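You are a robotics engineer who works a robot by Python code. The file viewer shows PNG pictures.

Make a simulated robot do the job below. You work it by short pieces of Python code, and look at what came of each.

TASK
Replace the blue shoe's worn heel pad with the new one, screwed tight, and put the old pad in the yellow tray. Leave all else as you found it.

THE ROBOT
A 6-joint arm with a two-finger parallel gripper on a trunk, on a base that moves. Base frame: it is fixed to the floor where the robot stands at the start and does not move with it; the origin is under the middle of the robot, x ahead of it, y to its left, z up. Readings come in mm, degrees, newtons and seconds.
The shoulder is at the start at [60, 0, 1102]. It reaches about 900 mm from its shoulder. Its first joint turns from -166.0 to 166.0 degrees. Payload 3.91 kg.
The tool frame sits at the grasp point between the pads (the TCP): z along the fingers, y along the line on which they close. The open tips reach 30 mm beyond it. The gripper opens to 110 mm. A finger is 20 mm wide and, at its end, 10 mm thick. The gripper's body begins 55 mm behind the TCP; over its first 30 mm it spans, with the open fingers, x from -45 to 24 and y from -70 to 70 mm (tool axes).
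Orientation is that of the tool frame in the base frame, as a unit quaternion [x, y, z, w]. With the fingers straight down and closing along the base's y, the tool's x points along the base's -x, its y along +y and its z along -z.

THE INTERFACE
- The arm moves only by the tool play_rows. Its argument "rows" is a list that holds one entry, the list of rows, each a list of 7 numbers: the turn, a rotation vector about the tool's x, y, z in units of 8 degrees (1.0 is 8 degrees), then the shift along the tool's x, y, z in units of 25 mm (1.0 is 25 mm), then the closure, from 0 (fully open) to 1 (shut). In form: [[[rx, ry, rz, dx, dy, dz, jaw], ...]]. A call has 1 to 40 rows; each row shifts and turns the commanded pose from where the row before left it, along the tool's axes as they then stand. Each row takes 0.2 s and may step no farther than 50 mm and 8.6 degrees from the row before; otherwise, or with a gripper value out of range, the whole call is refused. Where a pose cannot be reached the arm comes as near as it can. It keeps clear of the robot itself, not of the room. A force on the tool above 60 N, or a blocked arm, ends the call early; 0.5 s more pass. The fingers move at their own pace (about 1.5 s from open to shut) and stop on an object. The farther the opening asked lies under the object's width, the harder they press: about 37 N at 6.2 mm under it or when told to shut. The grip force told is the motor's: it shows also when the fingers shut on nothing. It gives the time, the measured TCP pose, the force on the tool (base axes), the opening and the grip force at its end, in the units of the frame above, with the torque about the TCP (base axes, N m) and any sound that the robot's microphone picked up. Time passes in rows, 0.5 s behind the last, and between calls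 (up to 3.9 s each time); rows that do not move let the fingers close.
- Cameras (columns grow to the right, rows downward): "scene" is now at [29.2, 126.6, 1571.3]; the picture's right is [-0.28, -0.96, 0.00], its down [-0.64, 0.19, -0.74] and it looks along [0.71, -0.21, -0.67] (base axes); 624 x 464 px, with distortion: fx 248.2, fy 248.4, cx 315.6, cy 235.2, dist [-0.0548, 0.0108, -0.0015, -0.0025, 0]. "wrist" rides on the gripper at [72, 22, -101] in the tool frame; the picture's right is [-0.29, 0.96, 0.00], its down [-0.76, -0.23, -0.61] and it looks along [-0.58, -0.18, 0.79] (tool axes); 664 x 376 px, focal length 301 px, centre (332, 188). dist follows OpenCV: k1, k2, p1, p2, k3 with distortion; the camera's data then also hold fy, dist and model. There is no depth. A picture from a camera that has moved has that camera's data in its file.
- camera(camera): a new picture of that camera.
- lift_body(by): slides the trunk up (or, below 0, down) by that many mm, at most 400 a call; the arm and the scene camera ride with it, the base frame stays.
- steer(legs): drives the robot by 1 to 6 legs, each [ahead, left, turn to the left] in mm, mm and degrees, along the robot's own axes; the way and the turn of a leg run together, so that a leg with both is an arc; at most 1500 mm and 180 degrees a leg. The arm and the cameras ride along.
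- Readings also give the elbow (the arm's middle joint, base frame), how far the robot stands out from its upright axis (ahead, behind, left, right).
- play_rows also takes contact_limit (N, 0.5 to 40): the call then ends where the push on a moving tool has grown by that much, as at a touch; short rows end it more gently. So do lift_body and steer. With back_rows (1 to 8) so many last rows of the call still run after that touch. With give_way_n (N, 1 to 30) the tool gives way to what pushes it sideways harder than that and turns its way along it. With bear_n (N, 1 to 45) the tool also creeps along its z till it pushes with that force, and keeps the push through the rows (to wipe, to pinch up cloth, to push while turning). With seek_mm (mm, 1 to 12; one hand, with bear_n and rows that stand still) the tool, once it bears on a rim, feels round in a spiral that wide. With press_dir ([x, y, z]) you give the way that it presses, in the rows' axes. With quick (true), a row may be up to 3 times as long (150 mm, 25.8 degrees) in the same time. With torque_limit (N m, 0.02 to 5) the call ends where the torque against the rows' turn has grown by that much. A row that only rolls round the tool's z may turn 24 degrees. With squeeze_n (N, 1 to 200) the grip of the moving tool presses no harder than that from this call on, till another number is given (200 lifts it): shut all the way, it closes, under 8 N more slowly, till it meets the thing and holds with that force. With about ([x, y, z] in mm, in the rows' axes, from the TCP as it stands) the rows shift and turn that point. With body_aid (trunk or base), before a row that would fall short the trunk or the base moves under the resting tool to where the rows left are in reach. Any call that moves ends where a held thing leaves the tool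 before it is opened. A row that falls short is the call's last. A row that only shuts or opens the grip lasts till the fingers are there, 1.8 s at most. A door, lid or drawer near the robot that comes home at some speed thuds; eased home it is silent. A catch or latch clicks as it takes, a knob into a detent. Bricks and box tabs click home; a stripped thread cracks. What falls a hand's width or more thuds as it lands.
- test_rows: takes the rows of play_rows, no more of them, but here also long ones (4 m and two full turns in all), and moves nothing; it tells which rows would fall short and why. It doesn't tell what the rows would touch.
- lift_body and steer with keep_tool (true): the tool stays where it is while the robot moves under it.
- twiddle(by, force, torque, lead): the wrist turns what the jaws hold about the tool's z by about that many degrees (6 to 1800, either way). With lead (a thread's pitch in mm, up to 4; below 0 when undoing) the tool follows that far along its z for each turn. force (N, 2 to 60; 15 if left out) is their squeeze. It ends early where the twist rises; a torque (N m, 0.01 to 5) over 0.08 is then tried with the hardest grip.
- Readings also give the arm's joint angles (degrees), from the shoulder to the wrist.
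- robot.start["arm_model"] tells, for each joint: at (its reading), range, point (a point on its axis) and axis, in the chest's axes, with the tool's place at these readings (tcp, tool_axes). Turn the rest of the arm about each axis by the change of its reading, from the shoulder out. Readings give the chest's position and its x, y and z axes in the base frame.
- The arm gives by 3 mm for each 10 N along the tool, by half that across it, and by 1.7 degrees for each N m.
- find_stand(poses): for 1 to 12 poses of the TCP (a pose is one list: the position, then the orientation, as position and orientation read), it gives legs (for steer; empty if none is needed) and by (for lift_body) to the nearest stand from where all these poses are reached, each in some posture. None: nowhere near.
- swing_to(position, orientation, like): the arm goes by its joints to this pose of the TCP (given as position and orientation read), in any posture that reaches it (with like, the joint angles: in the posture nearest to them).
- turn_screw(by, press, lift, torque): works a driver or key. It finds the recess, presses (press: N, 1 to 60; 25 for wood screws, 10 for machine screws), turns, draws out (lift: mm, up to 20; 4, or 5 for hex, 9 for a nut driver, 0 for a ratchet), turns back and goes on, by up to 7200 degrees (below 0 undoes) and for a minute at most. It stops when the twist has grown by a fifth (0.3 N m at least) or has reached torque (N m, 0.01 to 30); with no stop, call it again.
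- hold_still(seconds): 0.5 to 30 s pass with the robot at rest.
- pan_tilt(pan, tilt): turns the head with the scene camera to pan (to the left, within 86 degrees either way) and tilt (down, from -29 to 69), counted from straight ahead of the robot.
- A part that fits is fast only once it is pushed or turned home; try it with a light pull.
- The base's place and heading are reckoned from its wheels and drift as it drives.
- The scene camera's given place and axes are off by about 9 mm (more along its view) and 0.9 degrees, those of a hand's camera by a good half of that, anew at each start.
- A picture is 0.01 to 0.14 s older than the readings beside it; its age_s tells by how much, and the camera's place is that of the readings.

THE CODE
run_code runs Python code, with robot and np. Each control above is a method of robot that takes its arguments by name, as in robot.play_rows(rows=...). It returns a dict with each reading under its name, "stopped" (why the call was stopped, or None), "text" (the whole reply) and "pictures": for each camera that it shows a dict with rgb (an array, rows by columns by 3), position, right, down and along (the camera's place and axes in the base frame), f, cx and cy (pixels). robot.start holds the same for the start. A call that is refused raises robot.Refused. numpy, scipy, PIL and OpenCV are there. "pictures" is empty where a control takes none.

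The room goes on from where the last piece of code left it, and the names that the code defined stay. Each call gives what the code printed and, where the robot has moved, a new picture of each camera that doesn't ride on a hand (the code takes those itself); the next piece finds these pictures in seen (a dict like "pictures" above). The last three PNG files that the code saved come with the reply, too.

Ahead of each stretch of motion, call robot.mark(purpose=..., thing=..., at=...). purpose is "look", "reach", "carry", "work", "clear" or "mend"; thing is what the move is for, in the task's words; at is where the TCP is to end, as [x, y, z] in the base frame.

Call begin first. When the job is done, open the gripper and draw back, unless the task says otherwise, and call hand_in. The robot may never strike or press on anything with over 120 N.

Request:
begin()

```text
The code runs in /workdir/runs/start0.
time: 0.0
position: [231.6, -242.4, 1249.6]
orientation: [-0.001, 1.0, -0.001, 0.0]
ft_force: [-0.5, 0.8, 0.2]
wrist_torque: [0.02, 0.03, 0.0]
gripper_width: 110.3
gripper_force: 0.1
joint angles: [54.8, -1.4, 0.0, 88.2, 0.0, 93.2, -54.8]
elbow: [36.2, 33.4, 1462.0]
trunk travel left (down, up): [-542.0, 48.0]
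robot x, y, heading: [2.8, -2.2, 0.1]
stands out: [296.0, 296.0, 296.0, 313.0]
chest position: [0.8, 0.5, 1102.7]
chest axes: [[1.0, 0.0, 0.0001], [0.0, 1.0, -0.0001], [-0.0001, 0.0001, 1.0]]
head pan, tilt: [-16.5, 42.0]
at 0 s; pictures: scene
```

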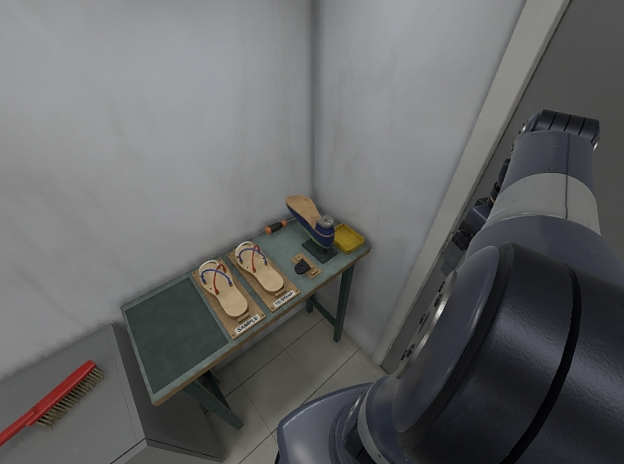

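```python
import cv2, json
from PIL import Image
print({k:v for k,v in robot.start.items() if k not in('pictures',)})
p=robot.start['pictures']['scene']
print({k:v for k,v in p.items() if k!='rgb'})
def crop(p,x0,y0,x1,y1,s,name):
    im=p['rgb'] if isinstance(p,dict) else p
    im=np.asarray(im).astype(np.uint8)[y0:y1,x0:x1]
    im=cv2.resize(im,None,fx=s,fy=s,interpolation=cv2.INTER_CUBIC)
    Image.fromarray(im).save(name)
crop(p,240,180,390,310,7,'a.png')
w=robot.camera(camera='wrist')
print(w['text'])
pw=w['pictures']['wrist']
Image.fromarray(np.asarray(pw['rgb']).astype(np.uint8)).save('w.png')
```

```text
{'stopped': None, 'text': 'time: 0.0\nposition: [231.6, -242.4, 1249.6]\norientation: [-0.001, 1.0, -0.001, 0.0]\nft_force: [-0.5, 0.8, 0.2]\nwrist_torque: [0.02, 0.03, 0.0]\ngripper_width: 110.3\ngripper_force: 0.1\njoint angles: [54.8, -1.4, 0.0, 88.2, 0.0, 93.2, -54.8]\nelbow: [36.2, 33.4, 1462.0]\ntrunk travel left (down, up): [-542.0, 48.0]\nrobot x, y, heading: [2.8, -2.2, 0.1]\nstands out: [296.0, 296.0, 296.0, 313.0]\nchest position: [0.8, 0.5, 1102.7]\nchest axes: [[1.0, 0.0, 0.0001], [0.0, 1.0, -0.0001], [-0.0001, 0.0001, 1.0]]\nhead pan, tilt: [-16.5, 42.0]', 'time': 0.0, 'position': [231.6, -242.4, 1249.6], 'orientation': [-0.001, 1.0, -0.001, 0.0], 'ft_force': [-0.5, 0.8, 0.2], 'wrist_torque': [0.02, 0.03, 0.0], 'gripper_width': 110.3, 'gripper_force': 0.1, 'joint angles': [54.8, -1.4, 0.0, 88.2, 0.0, 93.2, -54.8], 'elbow': [36.2, 33.4, 1462.0], 'trunk travel left (down, up)': [-542.0, 48.0], 'robot x, y, heading': [2.8, -2.2, 0.1], 'stands out': [296.0, 296.0, 296.0, 313.0], 'chest position': [0.8, 0.5, 1102.7], 'chest axes': [[1.0, 0.0, 0.0001], [0.0, 1.0, -0.0001], [-0.0001, 0.0001, 1.0]], 'head pan, tilt': [-16.5, 42.0], 'arm_model': {'at': [54.77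, -1.42, 0.0, 88.22, -0.01, 93.2, -54.76], 'range': [[-164.0, 164.0], [-84.0, 118.0], [0.0, 0.0], [2.0, 152.0], [-164.0, 164.0], [-115.0, 115.0], [-172.0, 172.0]], 'point': [[60.1, -0.1, -165.5], [60.1, -0.1, 0.2], [58.5, 2.1, 109.3], [37.6, 31.7, 363.3], [100.5, -57.4, 339.3], [232.1, -243.7, 352.1], [232.1, -243.7, 282.1]], 'axis': [[-0.0001, 0.0001, -1.0], [0.8168, 0.5769, 0.0], [0.0, 0.0, 0.0], [0.8168, 0.5769, 0.0], [0.576, -0.8156, 0.0557], [0.8168, 0.5769, -0.0001], [-0.0001, 0.0, -1.0]], 'slides': [False, False, False, False, False, False, False], 'tcp': [232.0, -243.7, 147.1], 'tool_axes': [[-1.0, 0.0002, 0.0001], [0.0002, 1.0, 0.0], [-0.0001, 0.0, -1.0]]}}
{'position': array([  29.2,  126.6, 1571.3]), 'right': array([-2.841e-01, -9.588e-01,  1.000e-04]), 'down': array([-0.6414,  0.19  , -0.7433]), 'along': array([ 0.7127, -0.2113, -0.6689]), 'f': 248.2, 'cx': 315.6, 'cy': 235.2, 'fy': 248.4, 'dist': array([-0.0548,  0.0108, -0.0015, -0.0025,  0.    ]), 'model': 'radial', 'age_s': 0.083}
taken
at 0 s; pictures: a.png, w.png
```

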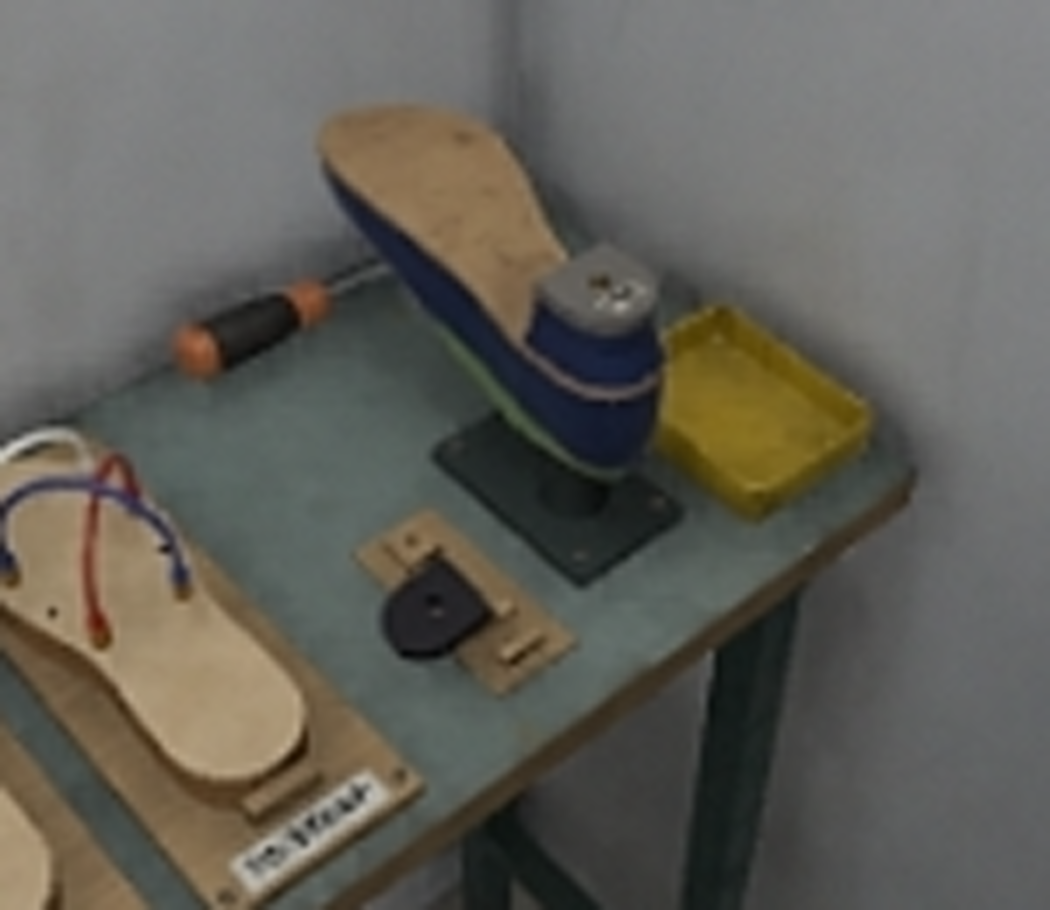

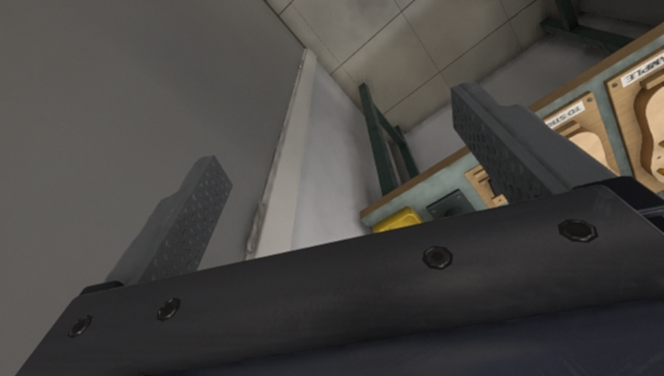

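```python
def ray(p,u,v):
    f=p['f'];fy=p.get('fy',f)
    if 'dist' in p and p['dist'] is not None:
        K=np.array([[f,0,p['cx']],[0,fy,p['cy']],[0,0,1]])
        x,y=cv2.undistortPoints(np.array([[[u,v]]],float),K,np.array(p['dist'],float))[0,0]
    else:
        x=(u-p['cx'])/f;y=(v-p['cy'])/fy
    d=np.array(p['along'])+x*np.array(p['right'])+y*np.array(p['down'])
    return np.array(p['position'],float),d/np.linalg.norm(d)
def onz(p,u,v,z):
    o,d=ray(p,u,v);return o+d*(z-o[2])/d[2]
def tri(obs):
    A=np.zeros((3,3));b=np.zeros(3);R=[]
    for p,u,v in obs:
        o,d=ray(p,u,v);M=np.eye(3)-np.outer(d,d);A+=M;b+=M@o;R.append((o,M))
    x=np.linalg.solve(A,b)
    return x,[round(float(np.linalg.norm(M@(x-o))),2) for o,M in R]
def proj(p,X):
    d=np.array(X,float)-np.array(p['position'])
    x=d@np.array(p['right']);y=d@np.array(p['down']);z=d@np.array(p['along'])
    f=p['f'];fy=p.get('fy',f)
    if 'dist' in p and p['dist'] is not None:
        K=np.array([[f,0,p['cx']],[0,fy,p['cy']],[0,0,1]])
        return cv2.projectPoints(np.array([[x,y,z]]),np.zeros(3),np.zeros(3),K,np.array(p['dist'],float))[0][0,0]
    return np.array([p['cx']+f*x/z,p['cy']+fy*y/z])
def crop(p,x0,y0,x1,y1,s,name,grid=10,gamma=1.0):
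    im=p['rgb'] if isinstance(p,dict) else p
    im=np.asarray(im).astype(np.uint8)[y0:y1,x0:x1]
    im=(255*(im/255.)**gamma).astype(np.uint8)
    im=cv2.resize(im,None,fx=s,fy=s,interpolation=cv2.INTER_CUBIC)
    if grid:
        for x in range((x0//grid+1)*grid,x1,grid):
            X=int((x-x0+.5)*s);cv2.line(im,(X,0),(X,8),(255,255,0),1);cv2.putText(im,str(x),(X-12,20),0,.38,(255,255,0),1)
        for y in range((y0//grid+1)*grid,y1,grid):
            Y=int((y-y0+.5)*s);cv2.line(im,(0,Y),(8,Y),(255,255,0),1);cv2.putText(im,str(y),(10,Y+4),0,.38,(255,255,0),1)
    Image.fromarray(im).save(name)
np.set_printoptions(precision=2,suppress=True)
P0=p;W0=pw
print({k:v for k,v in pw.items() if k!='rgb'})
crop(pw,340,40,664,250,4,'w.png',20)
crop(p,100,180,400,464,4,'a.png',20)
```

```text
{'position': array([ 161. , -221.4, 1351.5]), 'right': array([0.29, 0.96, 0.  ]), 'down': array([ 0.76, -0.23,  0.61]), 'along': array([ 0.58, -0.17, -0.79]), 'f': 301.4, 'cx': 332.0, 'cy': 188.0, 'age_s': 0.067}
at 0 s; pictures: w.png, a.png
```

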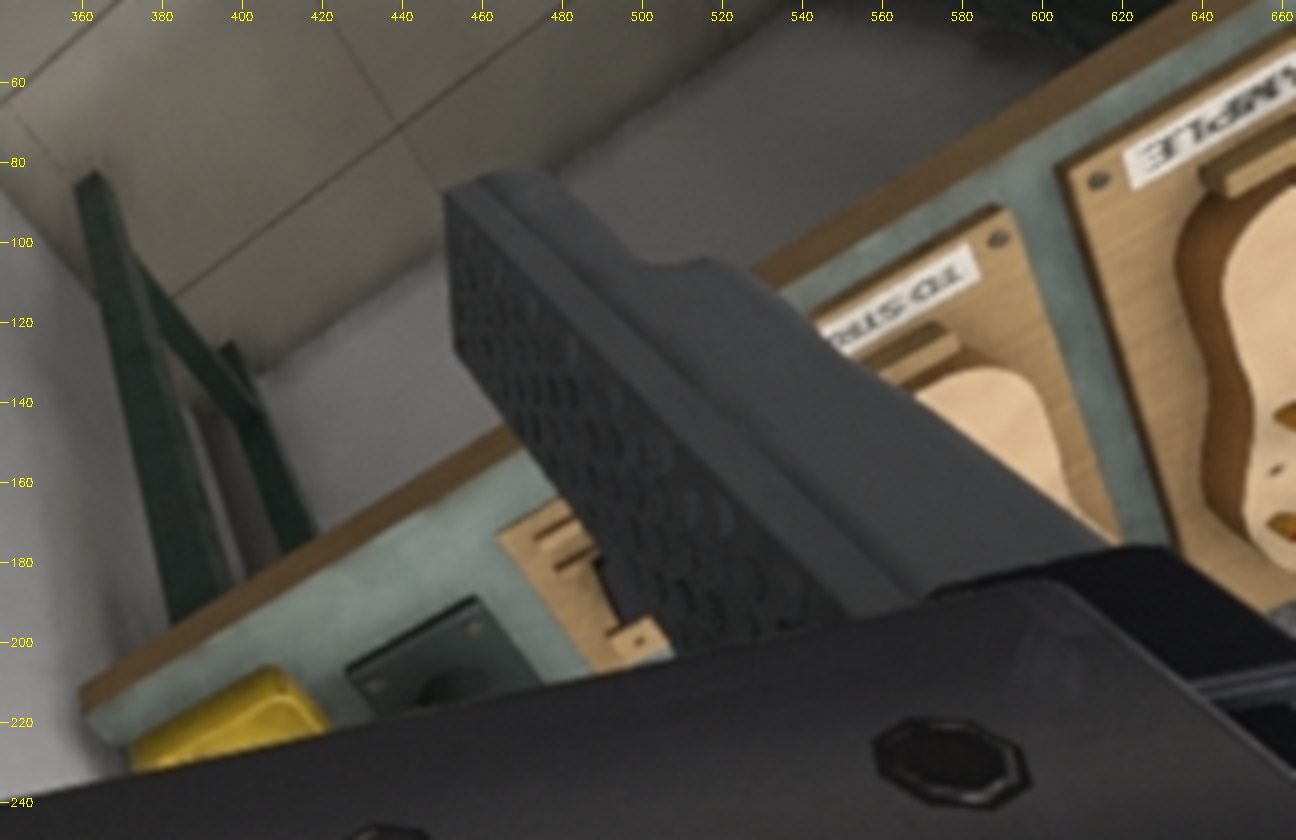

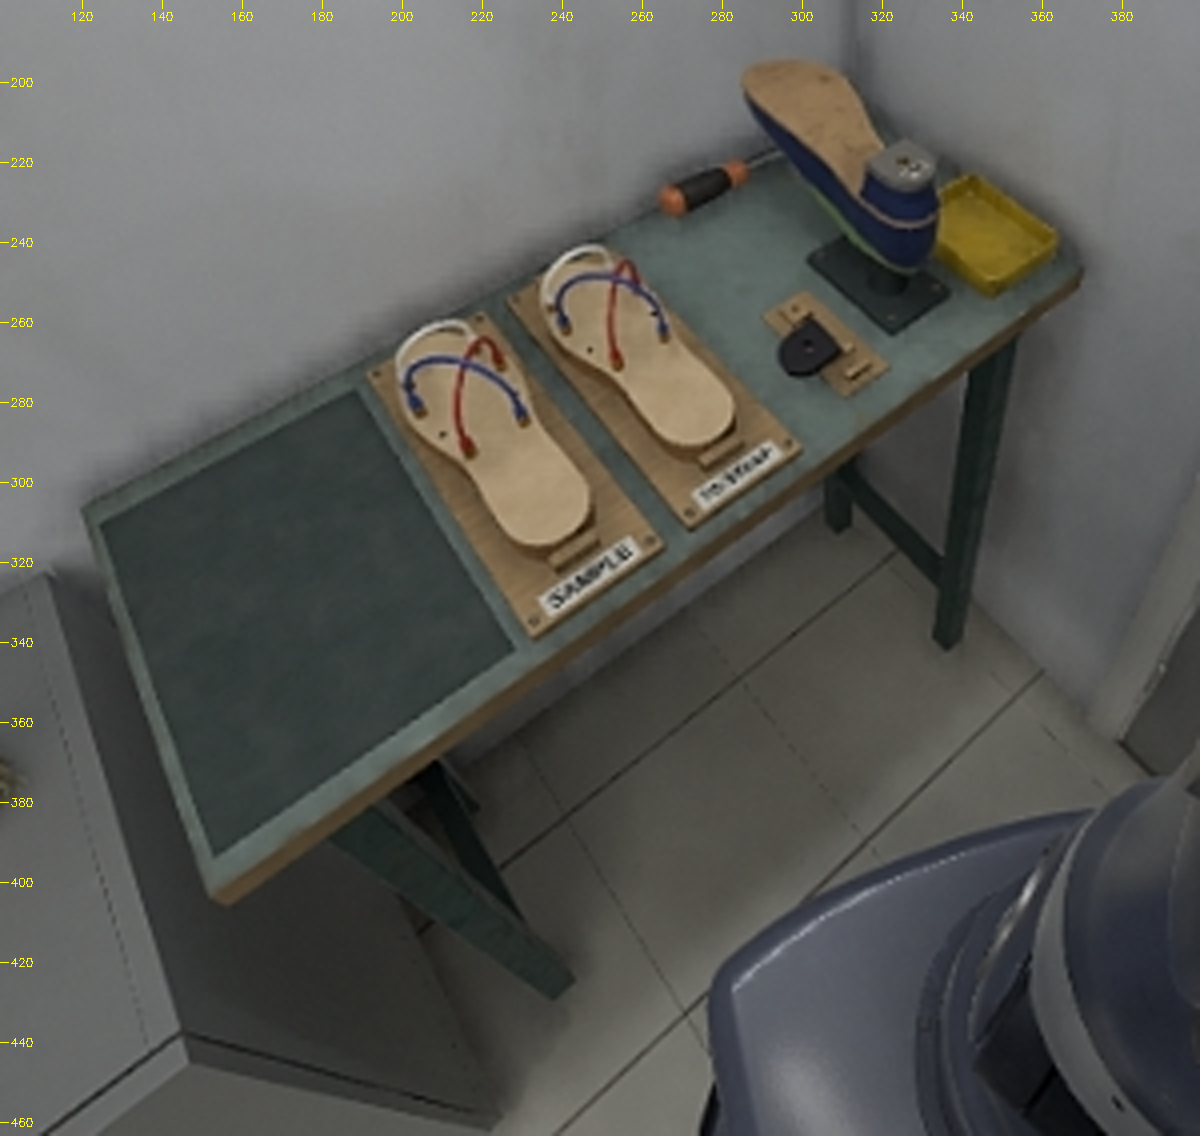

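```python
for n,a,b in [('strap scr',(272,307.6),(589,99.2)),('sample scr',(262,314.5),(614.2,84.6)),('plate scr L',(322.4,259),(458.2,196.6)),('plate scr R',(334,251.7),(433.6,210.9)),('board corner',(321.8,271.3),(463.8,173.7)),('bench corner',(370,246.5),(360,217.5)),('leg',(336.5,342),(363,82))]:
    print(n,tri([(P0,*a),(W0,*b)]))
```

```text
strap scr (array([473.85, 137.05, 866.06]), [10.22, 10.22])
sample scr (array([458.37, 171.05, 866.11]), [9.97, 9.97])
plate scr L (array([633.07, -81.17, 860.32]), [10.69, 10.69])
plate scr R (array([ 655.53, -135.78,  863.15]), [10.02, 10.02])
board corner (array([584.18, -64.1 , 849.51]), [10.69, 10.69])
bench corner (array([ 659.96, -299.66,  835.37]), [14.46, 14.46])
leg (array([ 638.82, -207.41,   26.56]), [26.07, 26.07])
at 0 s; pictures: none, as the robot has not moved
```

```python
Z=852
for n,a,z in [('FL',(152,401),Z),('FR',(370,246.5),Z),('BL',(120,307),Z),('Bmid',(250,240),Z),('handle end',(266.5,230),Z+14),('handle front',(286,222.5),Z+14),('shaft',(295,218),Z+14),
 ('newpad',(302,266),Z+25),('tray c',(348,239),Z),('tray1',(343,224),Z+20),('tray2',(364,239),Z+20),('tray3',(348,250),Z+20),('post',(322,251),Z),('plate1',(301.5,244.5),Z),('plate2',(323,263),Z),('plate3',(337.5,252.5),Z),
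 ('screw',(325.5,220),Z+140),('screw',(325.5,220),Z+160),('screw',(325.5,220),Z+180),('toe',(292,195),Z+140),
 ('wall floor',(375,358),0),('wall floor',(345,331),0),('wall floor back',(260,337),0),('wall floor back',(220,368),0),('door',(389,373),0),('cab',(224,461),0),('cabtop',(146,438),800),('cabtop',(112,323),800),('legL',(240,428),0)]:
    print(n,onz(P0,*a,z))
```

```text
FL [307.73 476.7  852.  ]
FR [ 664.5  -296.78  852.  ]
BL [635.1  630.12 852.  ]
Bmid [845.36 175.32 852.  ]
handle end [873.7   99.09 866.  ]
handle front [900.44   7.34 866.  ]
shaft [920.94 -38.92 866.  ]
newpad [620.84   3.32 877.  ]
tray c [ 733.06 -226.33  852.  ]
tray1 [ 810.92 -232.08  872.  ]
tray2 [ 694.47 -280.46  872.  ]
tray3 [ 653.92 -192.43  872.  ]
post [696.61 -98.32 852.  ]
plate1 [756.84 -27.97 852.  ]
plate2 [633.87 -82.5  852.  ]
plate3 [ 670.76 -155.62  852.  ]
screw [ 717.42 -116.12  992.  ]
screw [ 693.66 -107.74 1012.  ]
screw [ 669.9   -99.36 1032.  ]
toe [920.08 -32.76 992.  ]
wall floor [ 510.44 -400.47   -0.  ]
wall floor [ 731.24 -287.      0.  ]
wall floor back [850.22 262.23   0.  ]
wall floor back [720.14 519.98  -0.  ]
door [ 405.16 -441.47    0.  ]
cab [267.44 512.66   0.  ]
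cabtop [243.15 503.23 800.  ]
cabtop [616.63 676.74 800.  ]
legL [382.11 427.57   0.  ]
at 0 s; pictures: none, as the robot has not moved
```

```python
print(onz(P0,278,424,940),onz(P0,372,383,940),onz(P0,278,424,900))
robot.mark(purpose='reach',thing='the bench with the blue shoe',at=[537,-228,1250])
r=robot.steer(legs=[[199,-152,24.8]])
print(r['text'])
P1=robot.camera(camera='scene')['pictures']['scene'];W1=robot.camera(camera='wrist')['pictures']['wrist']
def save(p,name): Image.fromarray(np.asarray(p['rgb']).astype(np.uint8)).save(name)
save(W1,'w.png')
c=proj(P1,[730,-60,900]).astype(int);print(c)
crop(P1,c[0]-90,c[1]-75,c[0]+90,c[1]+75,6,'a.png')
```

```text
[156.25 170.23 940.  ] [172.35 -53.15 940.  ] [164.3 173.  900. ]
time: 1.9
position: [536.9, -225.6, 1250.3]
orientation: [-0.22, 0.975, 0.0, 0.001]
ft_force: [-0.6, -0.5, -0.5]
wrist_torque: [0.0, 0.0, 0.0]
gripper_width: 110.3
gripper_force: 0.1
joint angles: [54.8, -1.4, 0.0, 88.2, 0.0, 93.2, -54.8]
elbow: [243.0, -63.7, 1466.1]
trunk travel left (down, up): [-542.0, 48.0]
robot x, y, heading: [226.0, -102.2, 25.3]
stands out: [296.0, 296.0, 296.0, 313.0]
chest position: [223.5, -106.1, 1102.8]
chest axes: [[0.9037, 0.4282, 0.0004], [-0.4282, 0.9037, -0.0004], [-0.0005, 0.0002, 1.0]]
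head pan, tilt: [-16.5, 42.0]
[363 280]
at 2 s; pictures: scene, w.png, a.png
```

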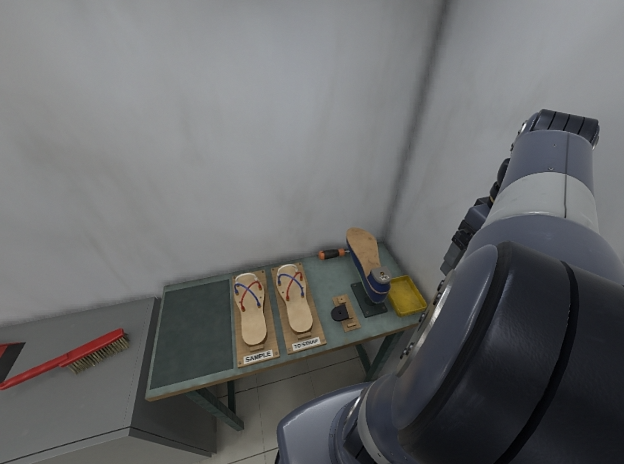

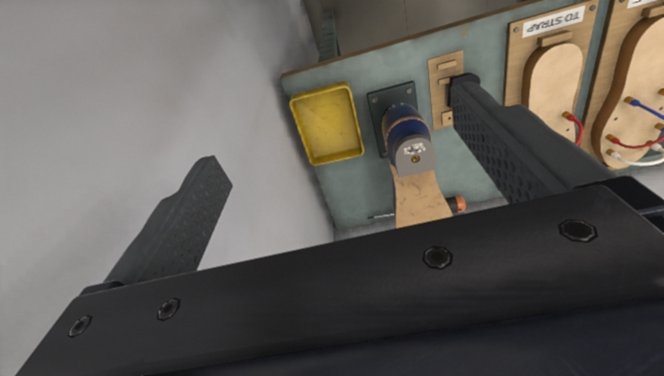

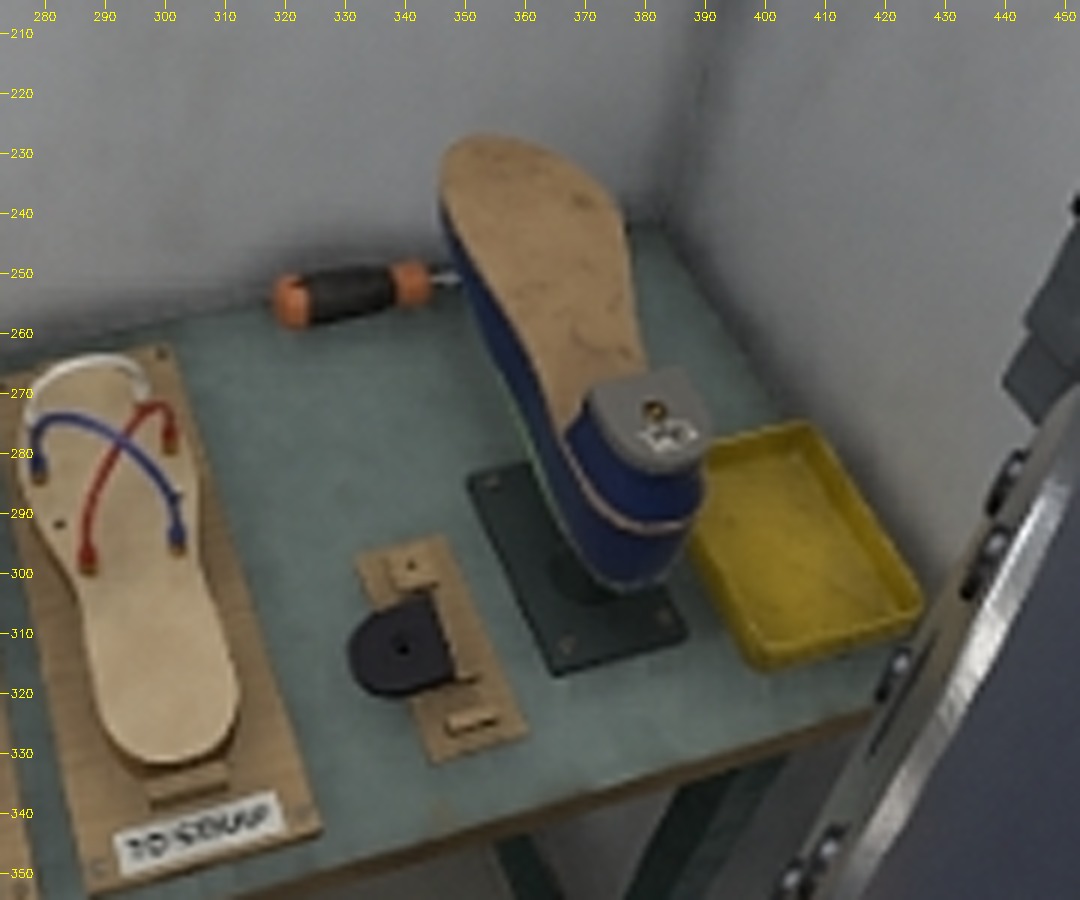

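```python
crop(W1,280,30,500,240,5,'w.png',10)
crop(W1,380,40,490,190,8,'w2.png',10)
crop(P1,320,285,375,340,16,'a.png',5,0.7)
```

```text
at 2 s; pictures: w.png, w2.png, a.png
```

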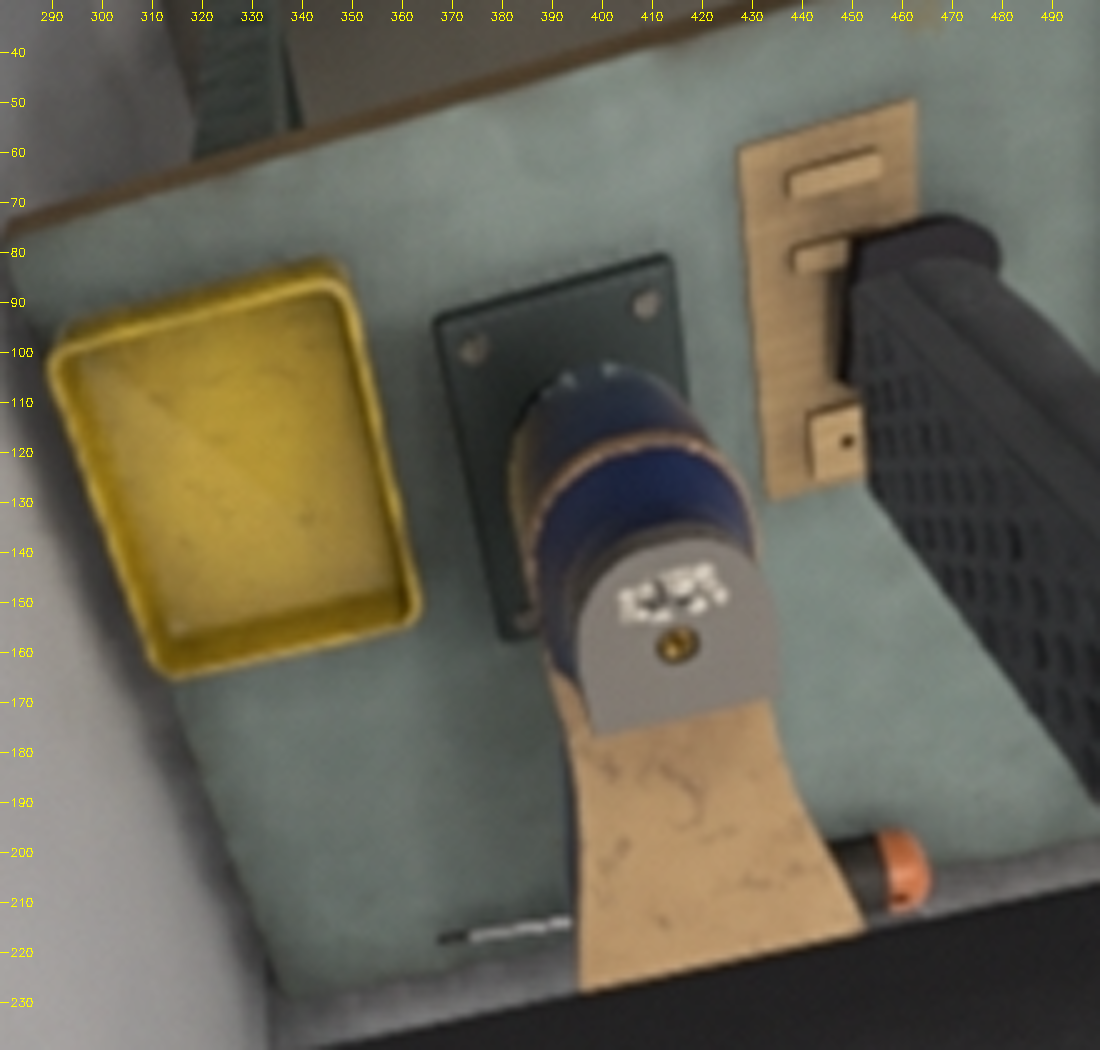

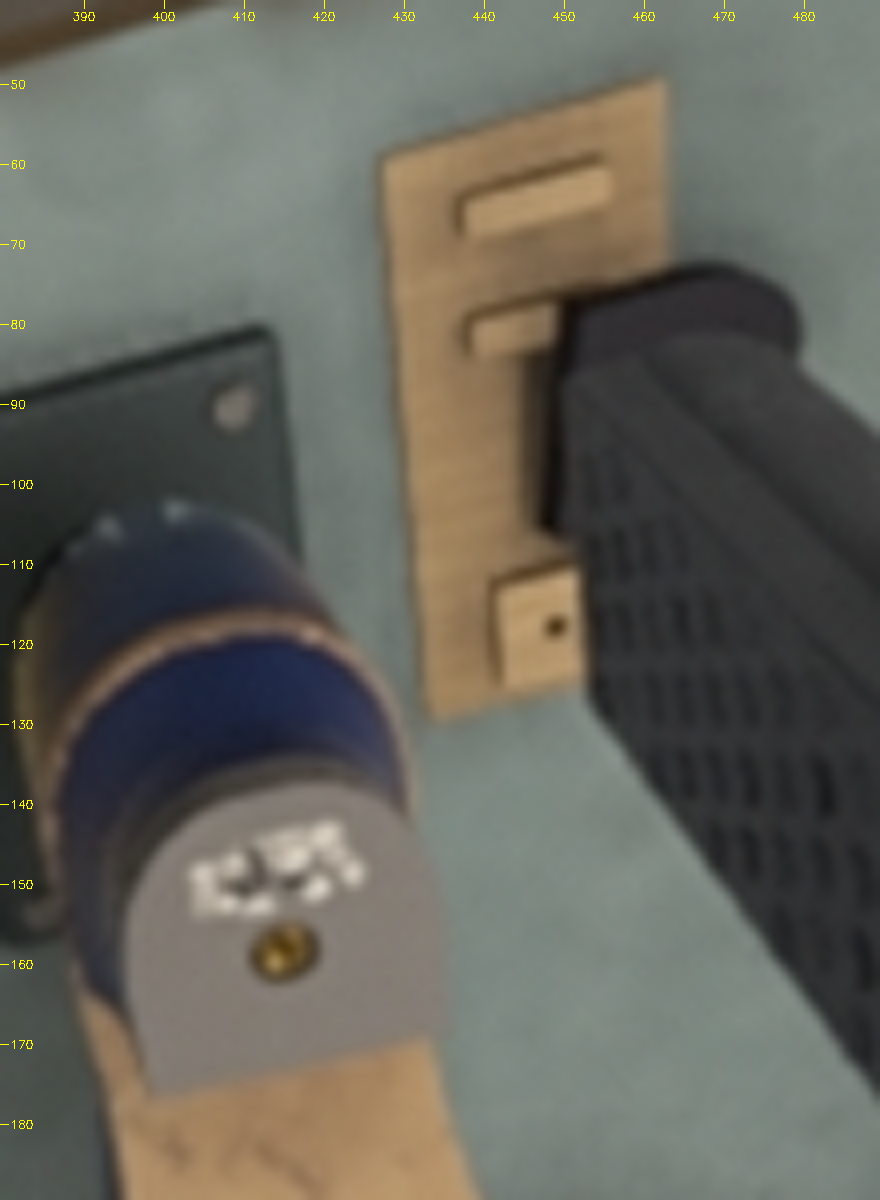

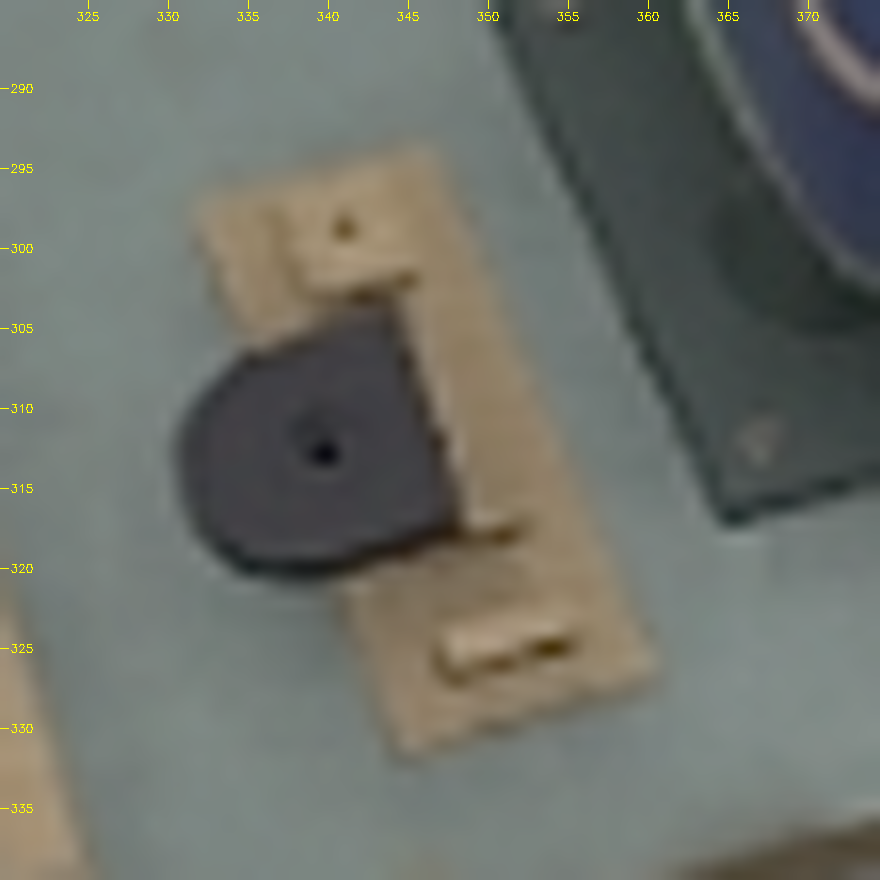

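```python
from scipy.spatial.transform import Rotation as Rot
from scipy.optimize import least_squares
TH=np.radians(24.8)
U=np.array([np.cos(TH),np.sin(TH),0]);V=np.array([-np.sin(TH),np.cos(TH),0]);ZZ=np.array([0,0,1.])
B=np.c_[U,V,ZZ]
def tob(x): return B.T@np.array(x)
def frb(x): return B@np.array(x,float)
def adj(p,e,base=None):
    q=dict(p);Rm=np.c_[p['right'],p['down'],p['along']]
    u_,_,vt=np.linalg.svd(Rm);Rm=u_@vt
    pos=np.array(p['position'])+Rm@e[:3]
    R2=Rm@Rot.from_rotvec(np.radians(e[3:6])).as_matrix()
    if base is not None:
        Rz=Rot.from_euler('z',base[2],degrees=True).as_matrix();pos=Rz@pos+[base[0],base[1],0];R2=Rz@R2
    q['position']=pos;q['right'],q['down'],q['along']=R2.T
    return q
obs={
'strap scr':[('P0',272,307.6),('W0',589,99.2),('P1',288.8,349)],
'plate scr L':[('P0',322.4,259),('W0',458.2,196.6),('P1',366.9,311.9),('W1',408.7,90.5)],
'plate scr R':[('P0',334,251.7),('W0',433.6,210.9),('P1',383.2,307.5),('W1',374.4,99.5)],
'plate c FL':[('P0',322.8,263),('W0',458,190),('P1',364.8,316.3),('W1',413.3,81.8)],
'board FR':[('P0',321.8,271.3),('W0',463.8,173.7),('P1',360.8,327),('W1',427,59.2)],
'board FL':[('P0',311.5,278.5),('P1',344.6,331.6),('W1',462.7,49.5)],
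'board BR':[('P0',301,252.2),('P1',346.2,293.4),('W1',433.2,129.8)],
'hole':[('P0',298.3,256.7),('W0',499.4,199.8),('P1',341,298.7),('W1',449,117.7)],
'screw':[('P0',325.2,220),('P1',381.6,273),('W1',415,158.6)],
'padc1':[('P0',316.5,220.5),('P1',370.3,269.3),('W1',433.5,169)],
'padc2':[('P0',326,214.3),('P1',386,265.5),('W1',398,176.8)],
'hend':[('P0',265.5,230.3),('P1',318.3,254.8),('W1',465.5,203.5)],
'hfront':[('P0',286.3,222.4),('P1',344.2,251.3)],
'newhole':[('P0',301.6,265.7),('P1',339.6,312)],
'newc1':[('P0',310.3,267.2),('P1',348.3,317),('W1',451.5,78)],
'newc2':[('P0',302.2,258.7),('P1',344,303.3)],
'rib':[('P0',314.3,271.8),('P1',351,324),('W1',446.7,64.7)],
'trayFL':[('P0',347.5,250),('P1',398.8,313.5),('W1',348,86.7),('W0',411,213.5)],
'trayBR':[('P0',343,223.7),('P1',406.7,275.3),('W1',312,164.3)],
}
views={'P0':P0,'W0':W0,'P1':P1,'W1':W1}
names=list(obs)
X0=np.array([tri([(views[v],a,b) for v,a,b in obs[n]])[0] for n in names])
def res(x):
    es,ew,bs=x[:6],x[6:12],x[12:15];X=x[15:].reshape(-1,3)
    vv={'P0':adj(P0,es,bs),'P1':adj(P1,es),'W0':adj(W0,ew,bs),'W1':adj(W1,ew)}
    o=[]
    for n,Xi in zip(names,X):
        for v,a,b in obs[n]: o+=list((proj(vv[v],Xi)-[a,b])/0.5)
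    return np.r_[o,es[:3]/6,es[3:]/.6,ew[:3]/3,ew[3:]/.35,bs/[4,4,.5]]
s=least_squares(res,np.r_[np.zeros(15),X0.ravel()],loss='soft_l1')
print(s.x[:15],np.sqrt(np.mean(s.fun**2)))
for n,X in zip(names,s.x[15:].reshape(-1,3)):print(n,X,tob(X))
ES=s.x[:6];EW=s.x[6:12]
W1a=adj(W1,EW);P1a=adj(P1,ES)
```

```text
[ 3.55 -2.83 -6.12 -1.34  0.43 -0.32  1.01  0.11  1.81 -0.04 -0.21  0.06
  0.61 -3.92  0.13] 0.5226685429977991
strap scr [465.36 129.46 862.15] [476.75 -77.67 862.15]
plate scr L [617.   -89.   863.14] [ 522.77 -339.6   863.14]
plate scr R [ 638.38 -141.79  867.25] [ 520.03 -396.48  867.25]
plate c FL [603.9  -85.09 857.45] [ 512.52 -330.55  857.45]
board FR [568.29 -72.48 853.24] [ 485.48 -304.17  853.24]
board FL [546.1  -24.52 855.06] [ 485.45 -251.32  855.06]
board BR [683.66 -20.66 851.89] [ 611.95 -305.52  851.89]
hole [654.73  -4.28 859.22] [ 592.55 -278.51  859.22]
screw [ 648.01 -105.09 1026.8 ] [ 544.16 -367.21 1026.8 ]
padc1 [ 661.76  -74.82 1022.33] [ 569.35 -345.5  1022.33]
padc2 [ 678.45 -118.37 1026.37] [ 566.23 -392.03 1026.37]
hend [828.44  97.03 869.68] [ 792.74 -259.41  869.68]
hfront [879.27  -0.23 852.58] [ 798.09 -369.02  852.58]
newhole [598.73  -2.99 872.56] [ 542.26 -253.85  872.56]
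newc1 [585.72 -31.57 870.9 ] [ 518.46 -274.34  870.9 ]
newc2 [634.91 -14.48 867.96] [ 570.28 -279.46  867.96]
rib [570.13 -42.   859.49] [ 499.93 -277.27  859.49]
trayFL [ 619.82 -189.71  879.47] [ 483.08 -432.2   879.47]
trayBR [ 774.   -230.22  876.62] [ 606.05 -533.65  876.62]
at 2 s; pictures: none, as the robot has not moved
```

```python
P0a=adj(P0,ES,s.x[12:15])
Z=851
for n,pp,a,z in [('tip',W1a,(367.5,217.4),Z+3),('shaft',W1a,(393,213.8),Z+6),('BR',W1a,(337,229),Z),('back',W1a,(490,198.5),Z),('FR',W1a,(281,77),Z),('front',W1a,(430,35.5),Z),
 ('BL',P1a,(164,285),Z),('FL',P1a,(146,395),Z),('BR',P1a,(383,241),Z),('front',P1a,(330,350),Z),('mat',P1a,(149,389),Z),('mat',P1a,(233,367),Z),('mat',P1a,(229,277),Z),
 ('strapboard',P1a,(301.5,261.5),Z+8),('strapboard',P1a,(326,342.5),Z+8),('h1',P1a,(321,254.5),Z+15),('h2',P1a,(341,251.7),Z+13)]:
    print(n,tob(onz(pp,*a,z)))
def T(*o):
    x,e=tri(o);return tob(x),e
print('spot',T((P0a,305.9,199),(P1a,369.3,238)))
print('toe',T((P0a,290,195.3),(P1a,353,226.7)))
print('white strap',T((P0a,246,241),(P1a,288,264)))
print('red',T((P0a,256,245),(P1a,298.5,272)))
for z in (990,1000):
  print([tob(onz(P1a,*a,z))[:2].round() for a in [(346,236),(346,231),(349,228),(353,226.7),(360,227.5),(368,231),(375,238),(351,248),(358,258)]])
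crop(P1,250,215,400,300,8,'a.png',10,0.8)
crop(P0,225,185,345,275,9,'b.png',10,0.8)
```

```text
tip [ 787.96 -465.83  854.  ]
shaft [ 790.27 -409.27  857.  ]
BR [ 806.93 -542.2   851.  ]
back [ 810.11 -203.22  851.  ]
FR [ 446.77 -534.44  851.  ]
front [ 453.01 -296.34  851.  ]
BL [816.85 304.17 851.  ]
FL [459.1  302.51 851.  ]
BR [ 811.82 -548.12  851.  ]
front [ 445.59 -191.56  851.  ]
mat [472.3  297.31 851.  ]
mat [472.88  80.63 851.  ]
mat [792.93  78.74 851.  ]
strapboard [ 788.12 -190.65  859.  ]
strapboard [ 466.7  -185.77  859.  ]
h1 [ 796.46 -270.36  866.  ]
h2 [ 791.16 -350.93  864.  ]
spot (array([ 680.15, -391.94, 1031.25]), [0.1, 0.1])
toe (array([ 748.63, -365.85, 1025.39]), [1.74, 1.74])
white strap (array([ 695.37, -128.62,  967.54]), [2.26, 2.26])
red (array([ 679.71, -156.67,  939.24]), [0.01, 0.01])
[array([ 748., -343.]), array([ 772., -352.]), array([ 784., -368.]), array([ 787., -385.]), array([ 776., -407.]), array([ 752., -427.]), array([ 712., -436.]), array([ 690., -338.]), array([ 644., -343.])]
[array([ 739., -338.]), array([ 762., -347.]), array([ 774., -363.]), array([ 777., -379.]), array([ 766., -402.]), array([ 742., -421.]), array([ 703., -429.]), array([ 682., -333.]), array([ 636., -338.])]
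at 2 s; pictures: a.png, b.png
```

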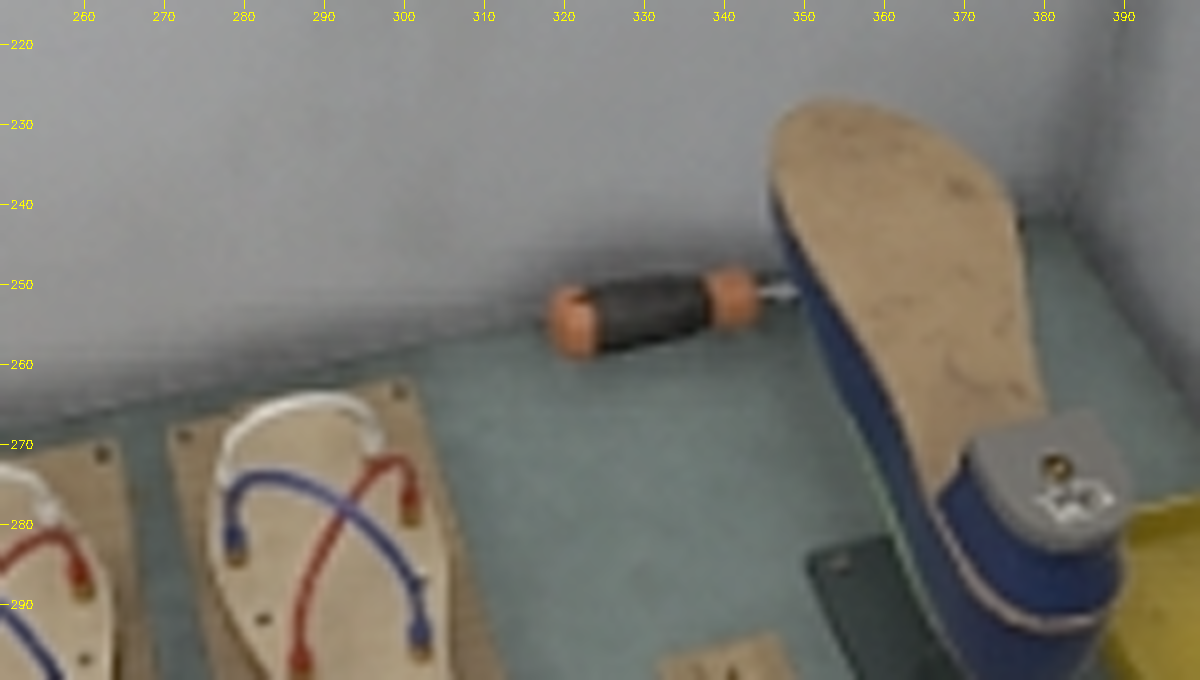

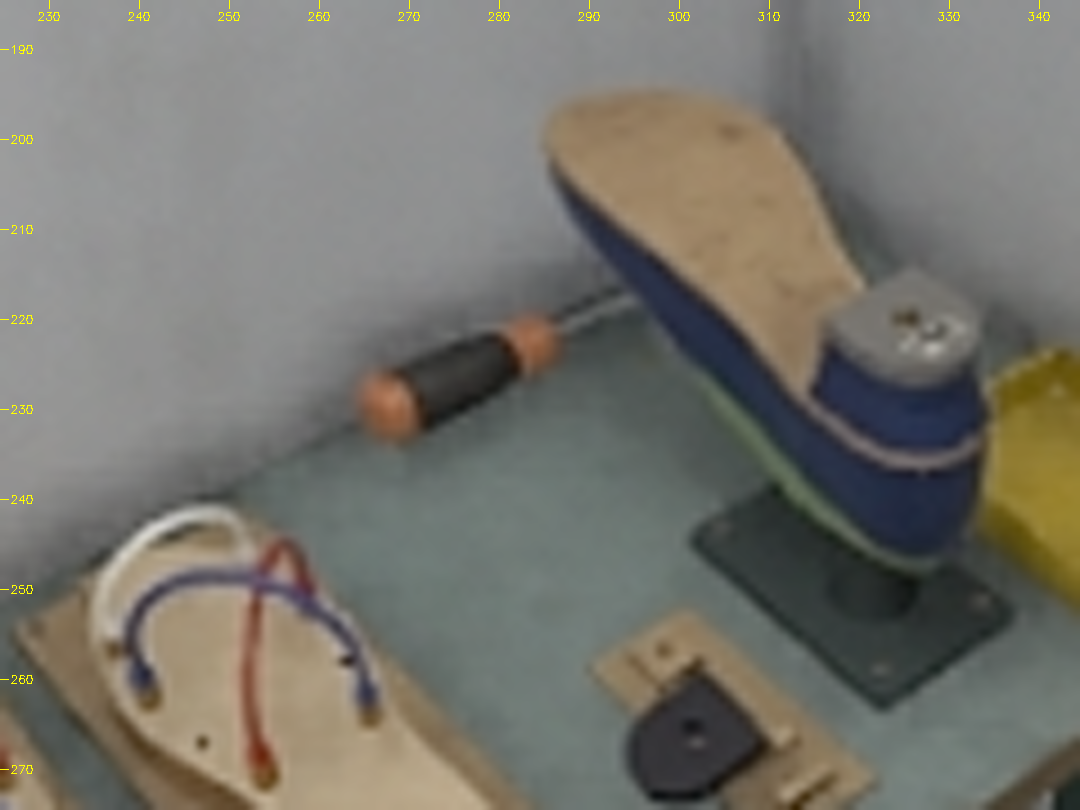

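```python
W0a=adj(W0,EW,s.x[12:15])
crop(P0,195,285,400,400,6,'a.png',10,0.6)
crop(W0,290,0,620,180,4,'b.png',20,0.6)
crop(W1,280,150,520,250,5,'w.png',10,0.7)
for n,pp,a,z in [('back',P0a,(260,337),0),('back',P0a,(220,368),0),('back',P0a,(303,307),0),('right',P0a,(375,358),0),('right',P0a,(345,331),0),('back',W0a,(410,130),0),('back',W0a,(450,103),0),('back',W0a,(530,48),0),('right',W0a,(350,98),0),('leg',W0a,(363,82),0),('leg',P0a,(336.5,342),0)]:
    print(n,tob(onz(pp,*a,z)))
```

```text
back [ 832.13 -107.52    0.  ]
back [823.41 178.55   0.  ]
back [ 820.35 -457.79    0.  ]
right [ 252.36 -566.97    0.  ]
right [ 498.12 -554.09   -0.  ]
back [ 811.18 -434.42    0.  ]
back [ 817.05 -220.65    0.  ]
back [823.08 143.13   0.  ]
right [ 491.18 -552.41    0.  ]
leg [ 473.25 -462.79    0.  ]
leg [ 482.48 -459.62    0.  ]
at 2 s; pictures: a.png, b.png, w.png
```

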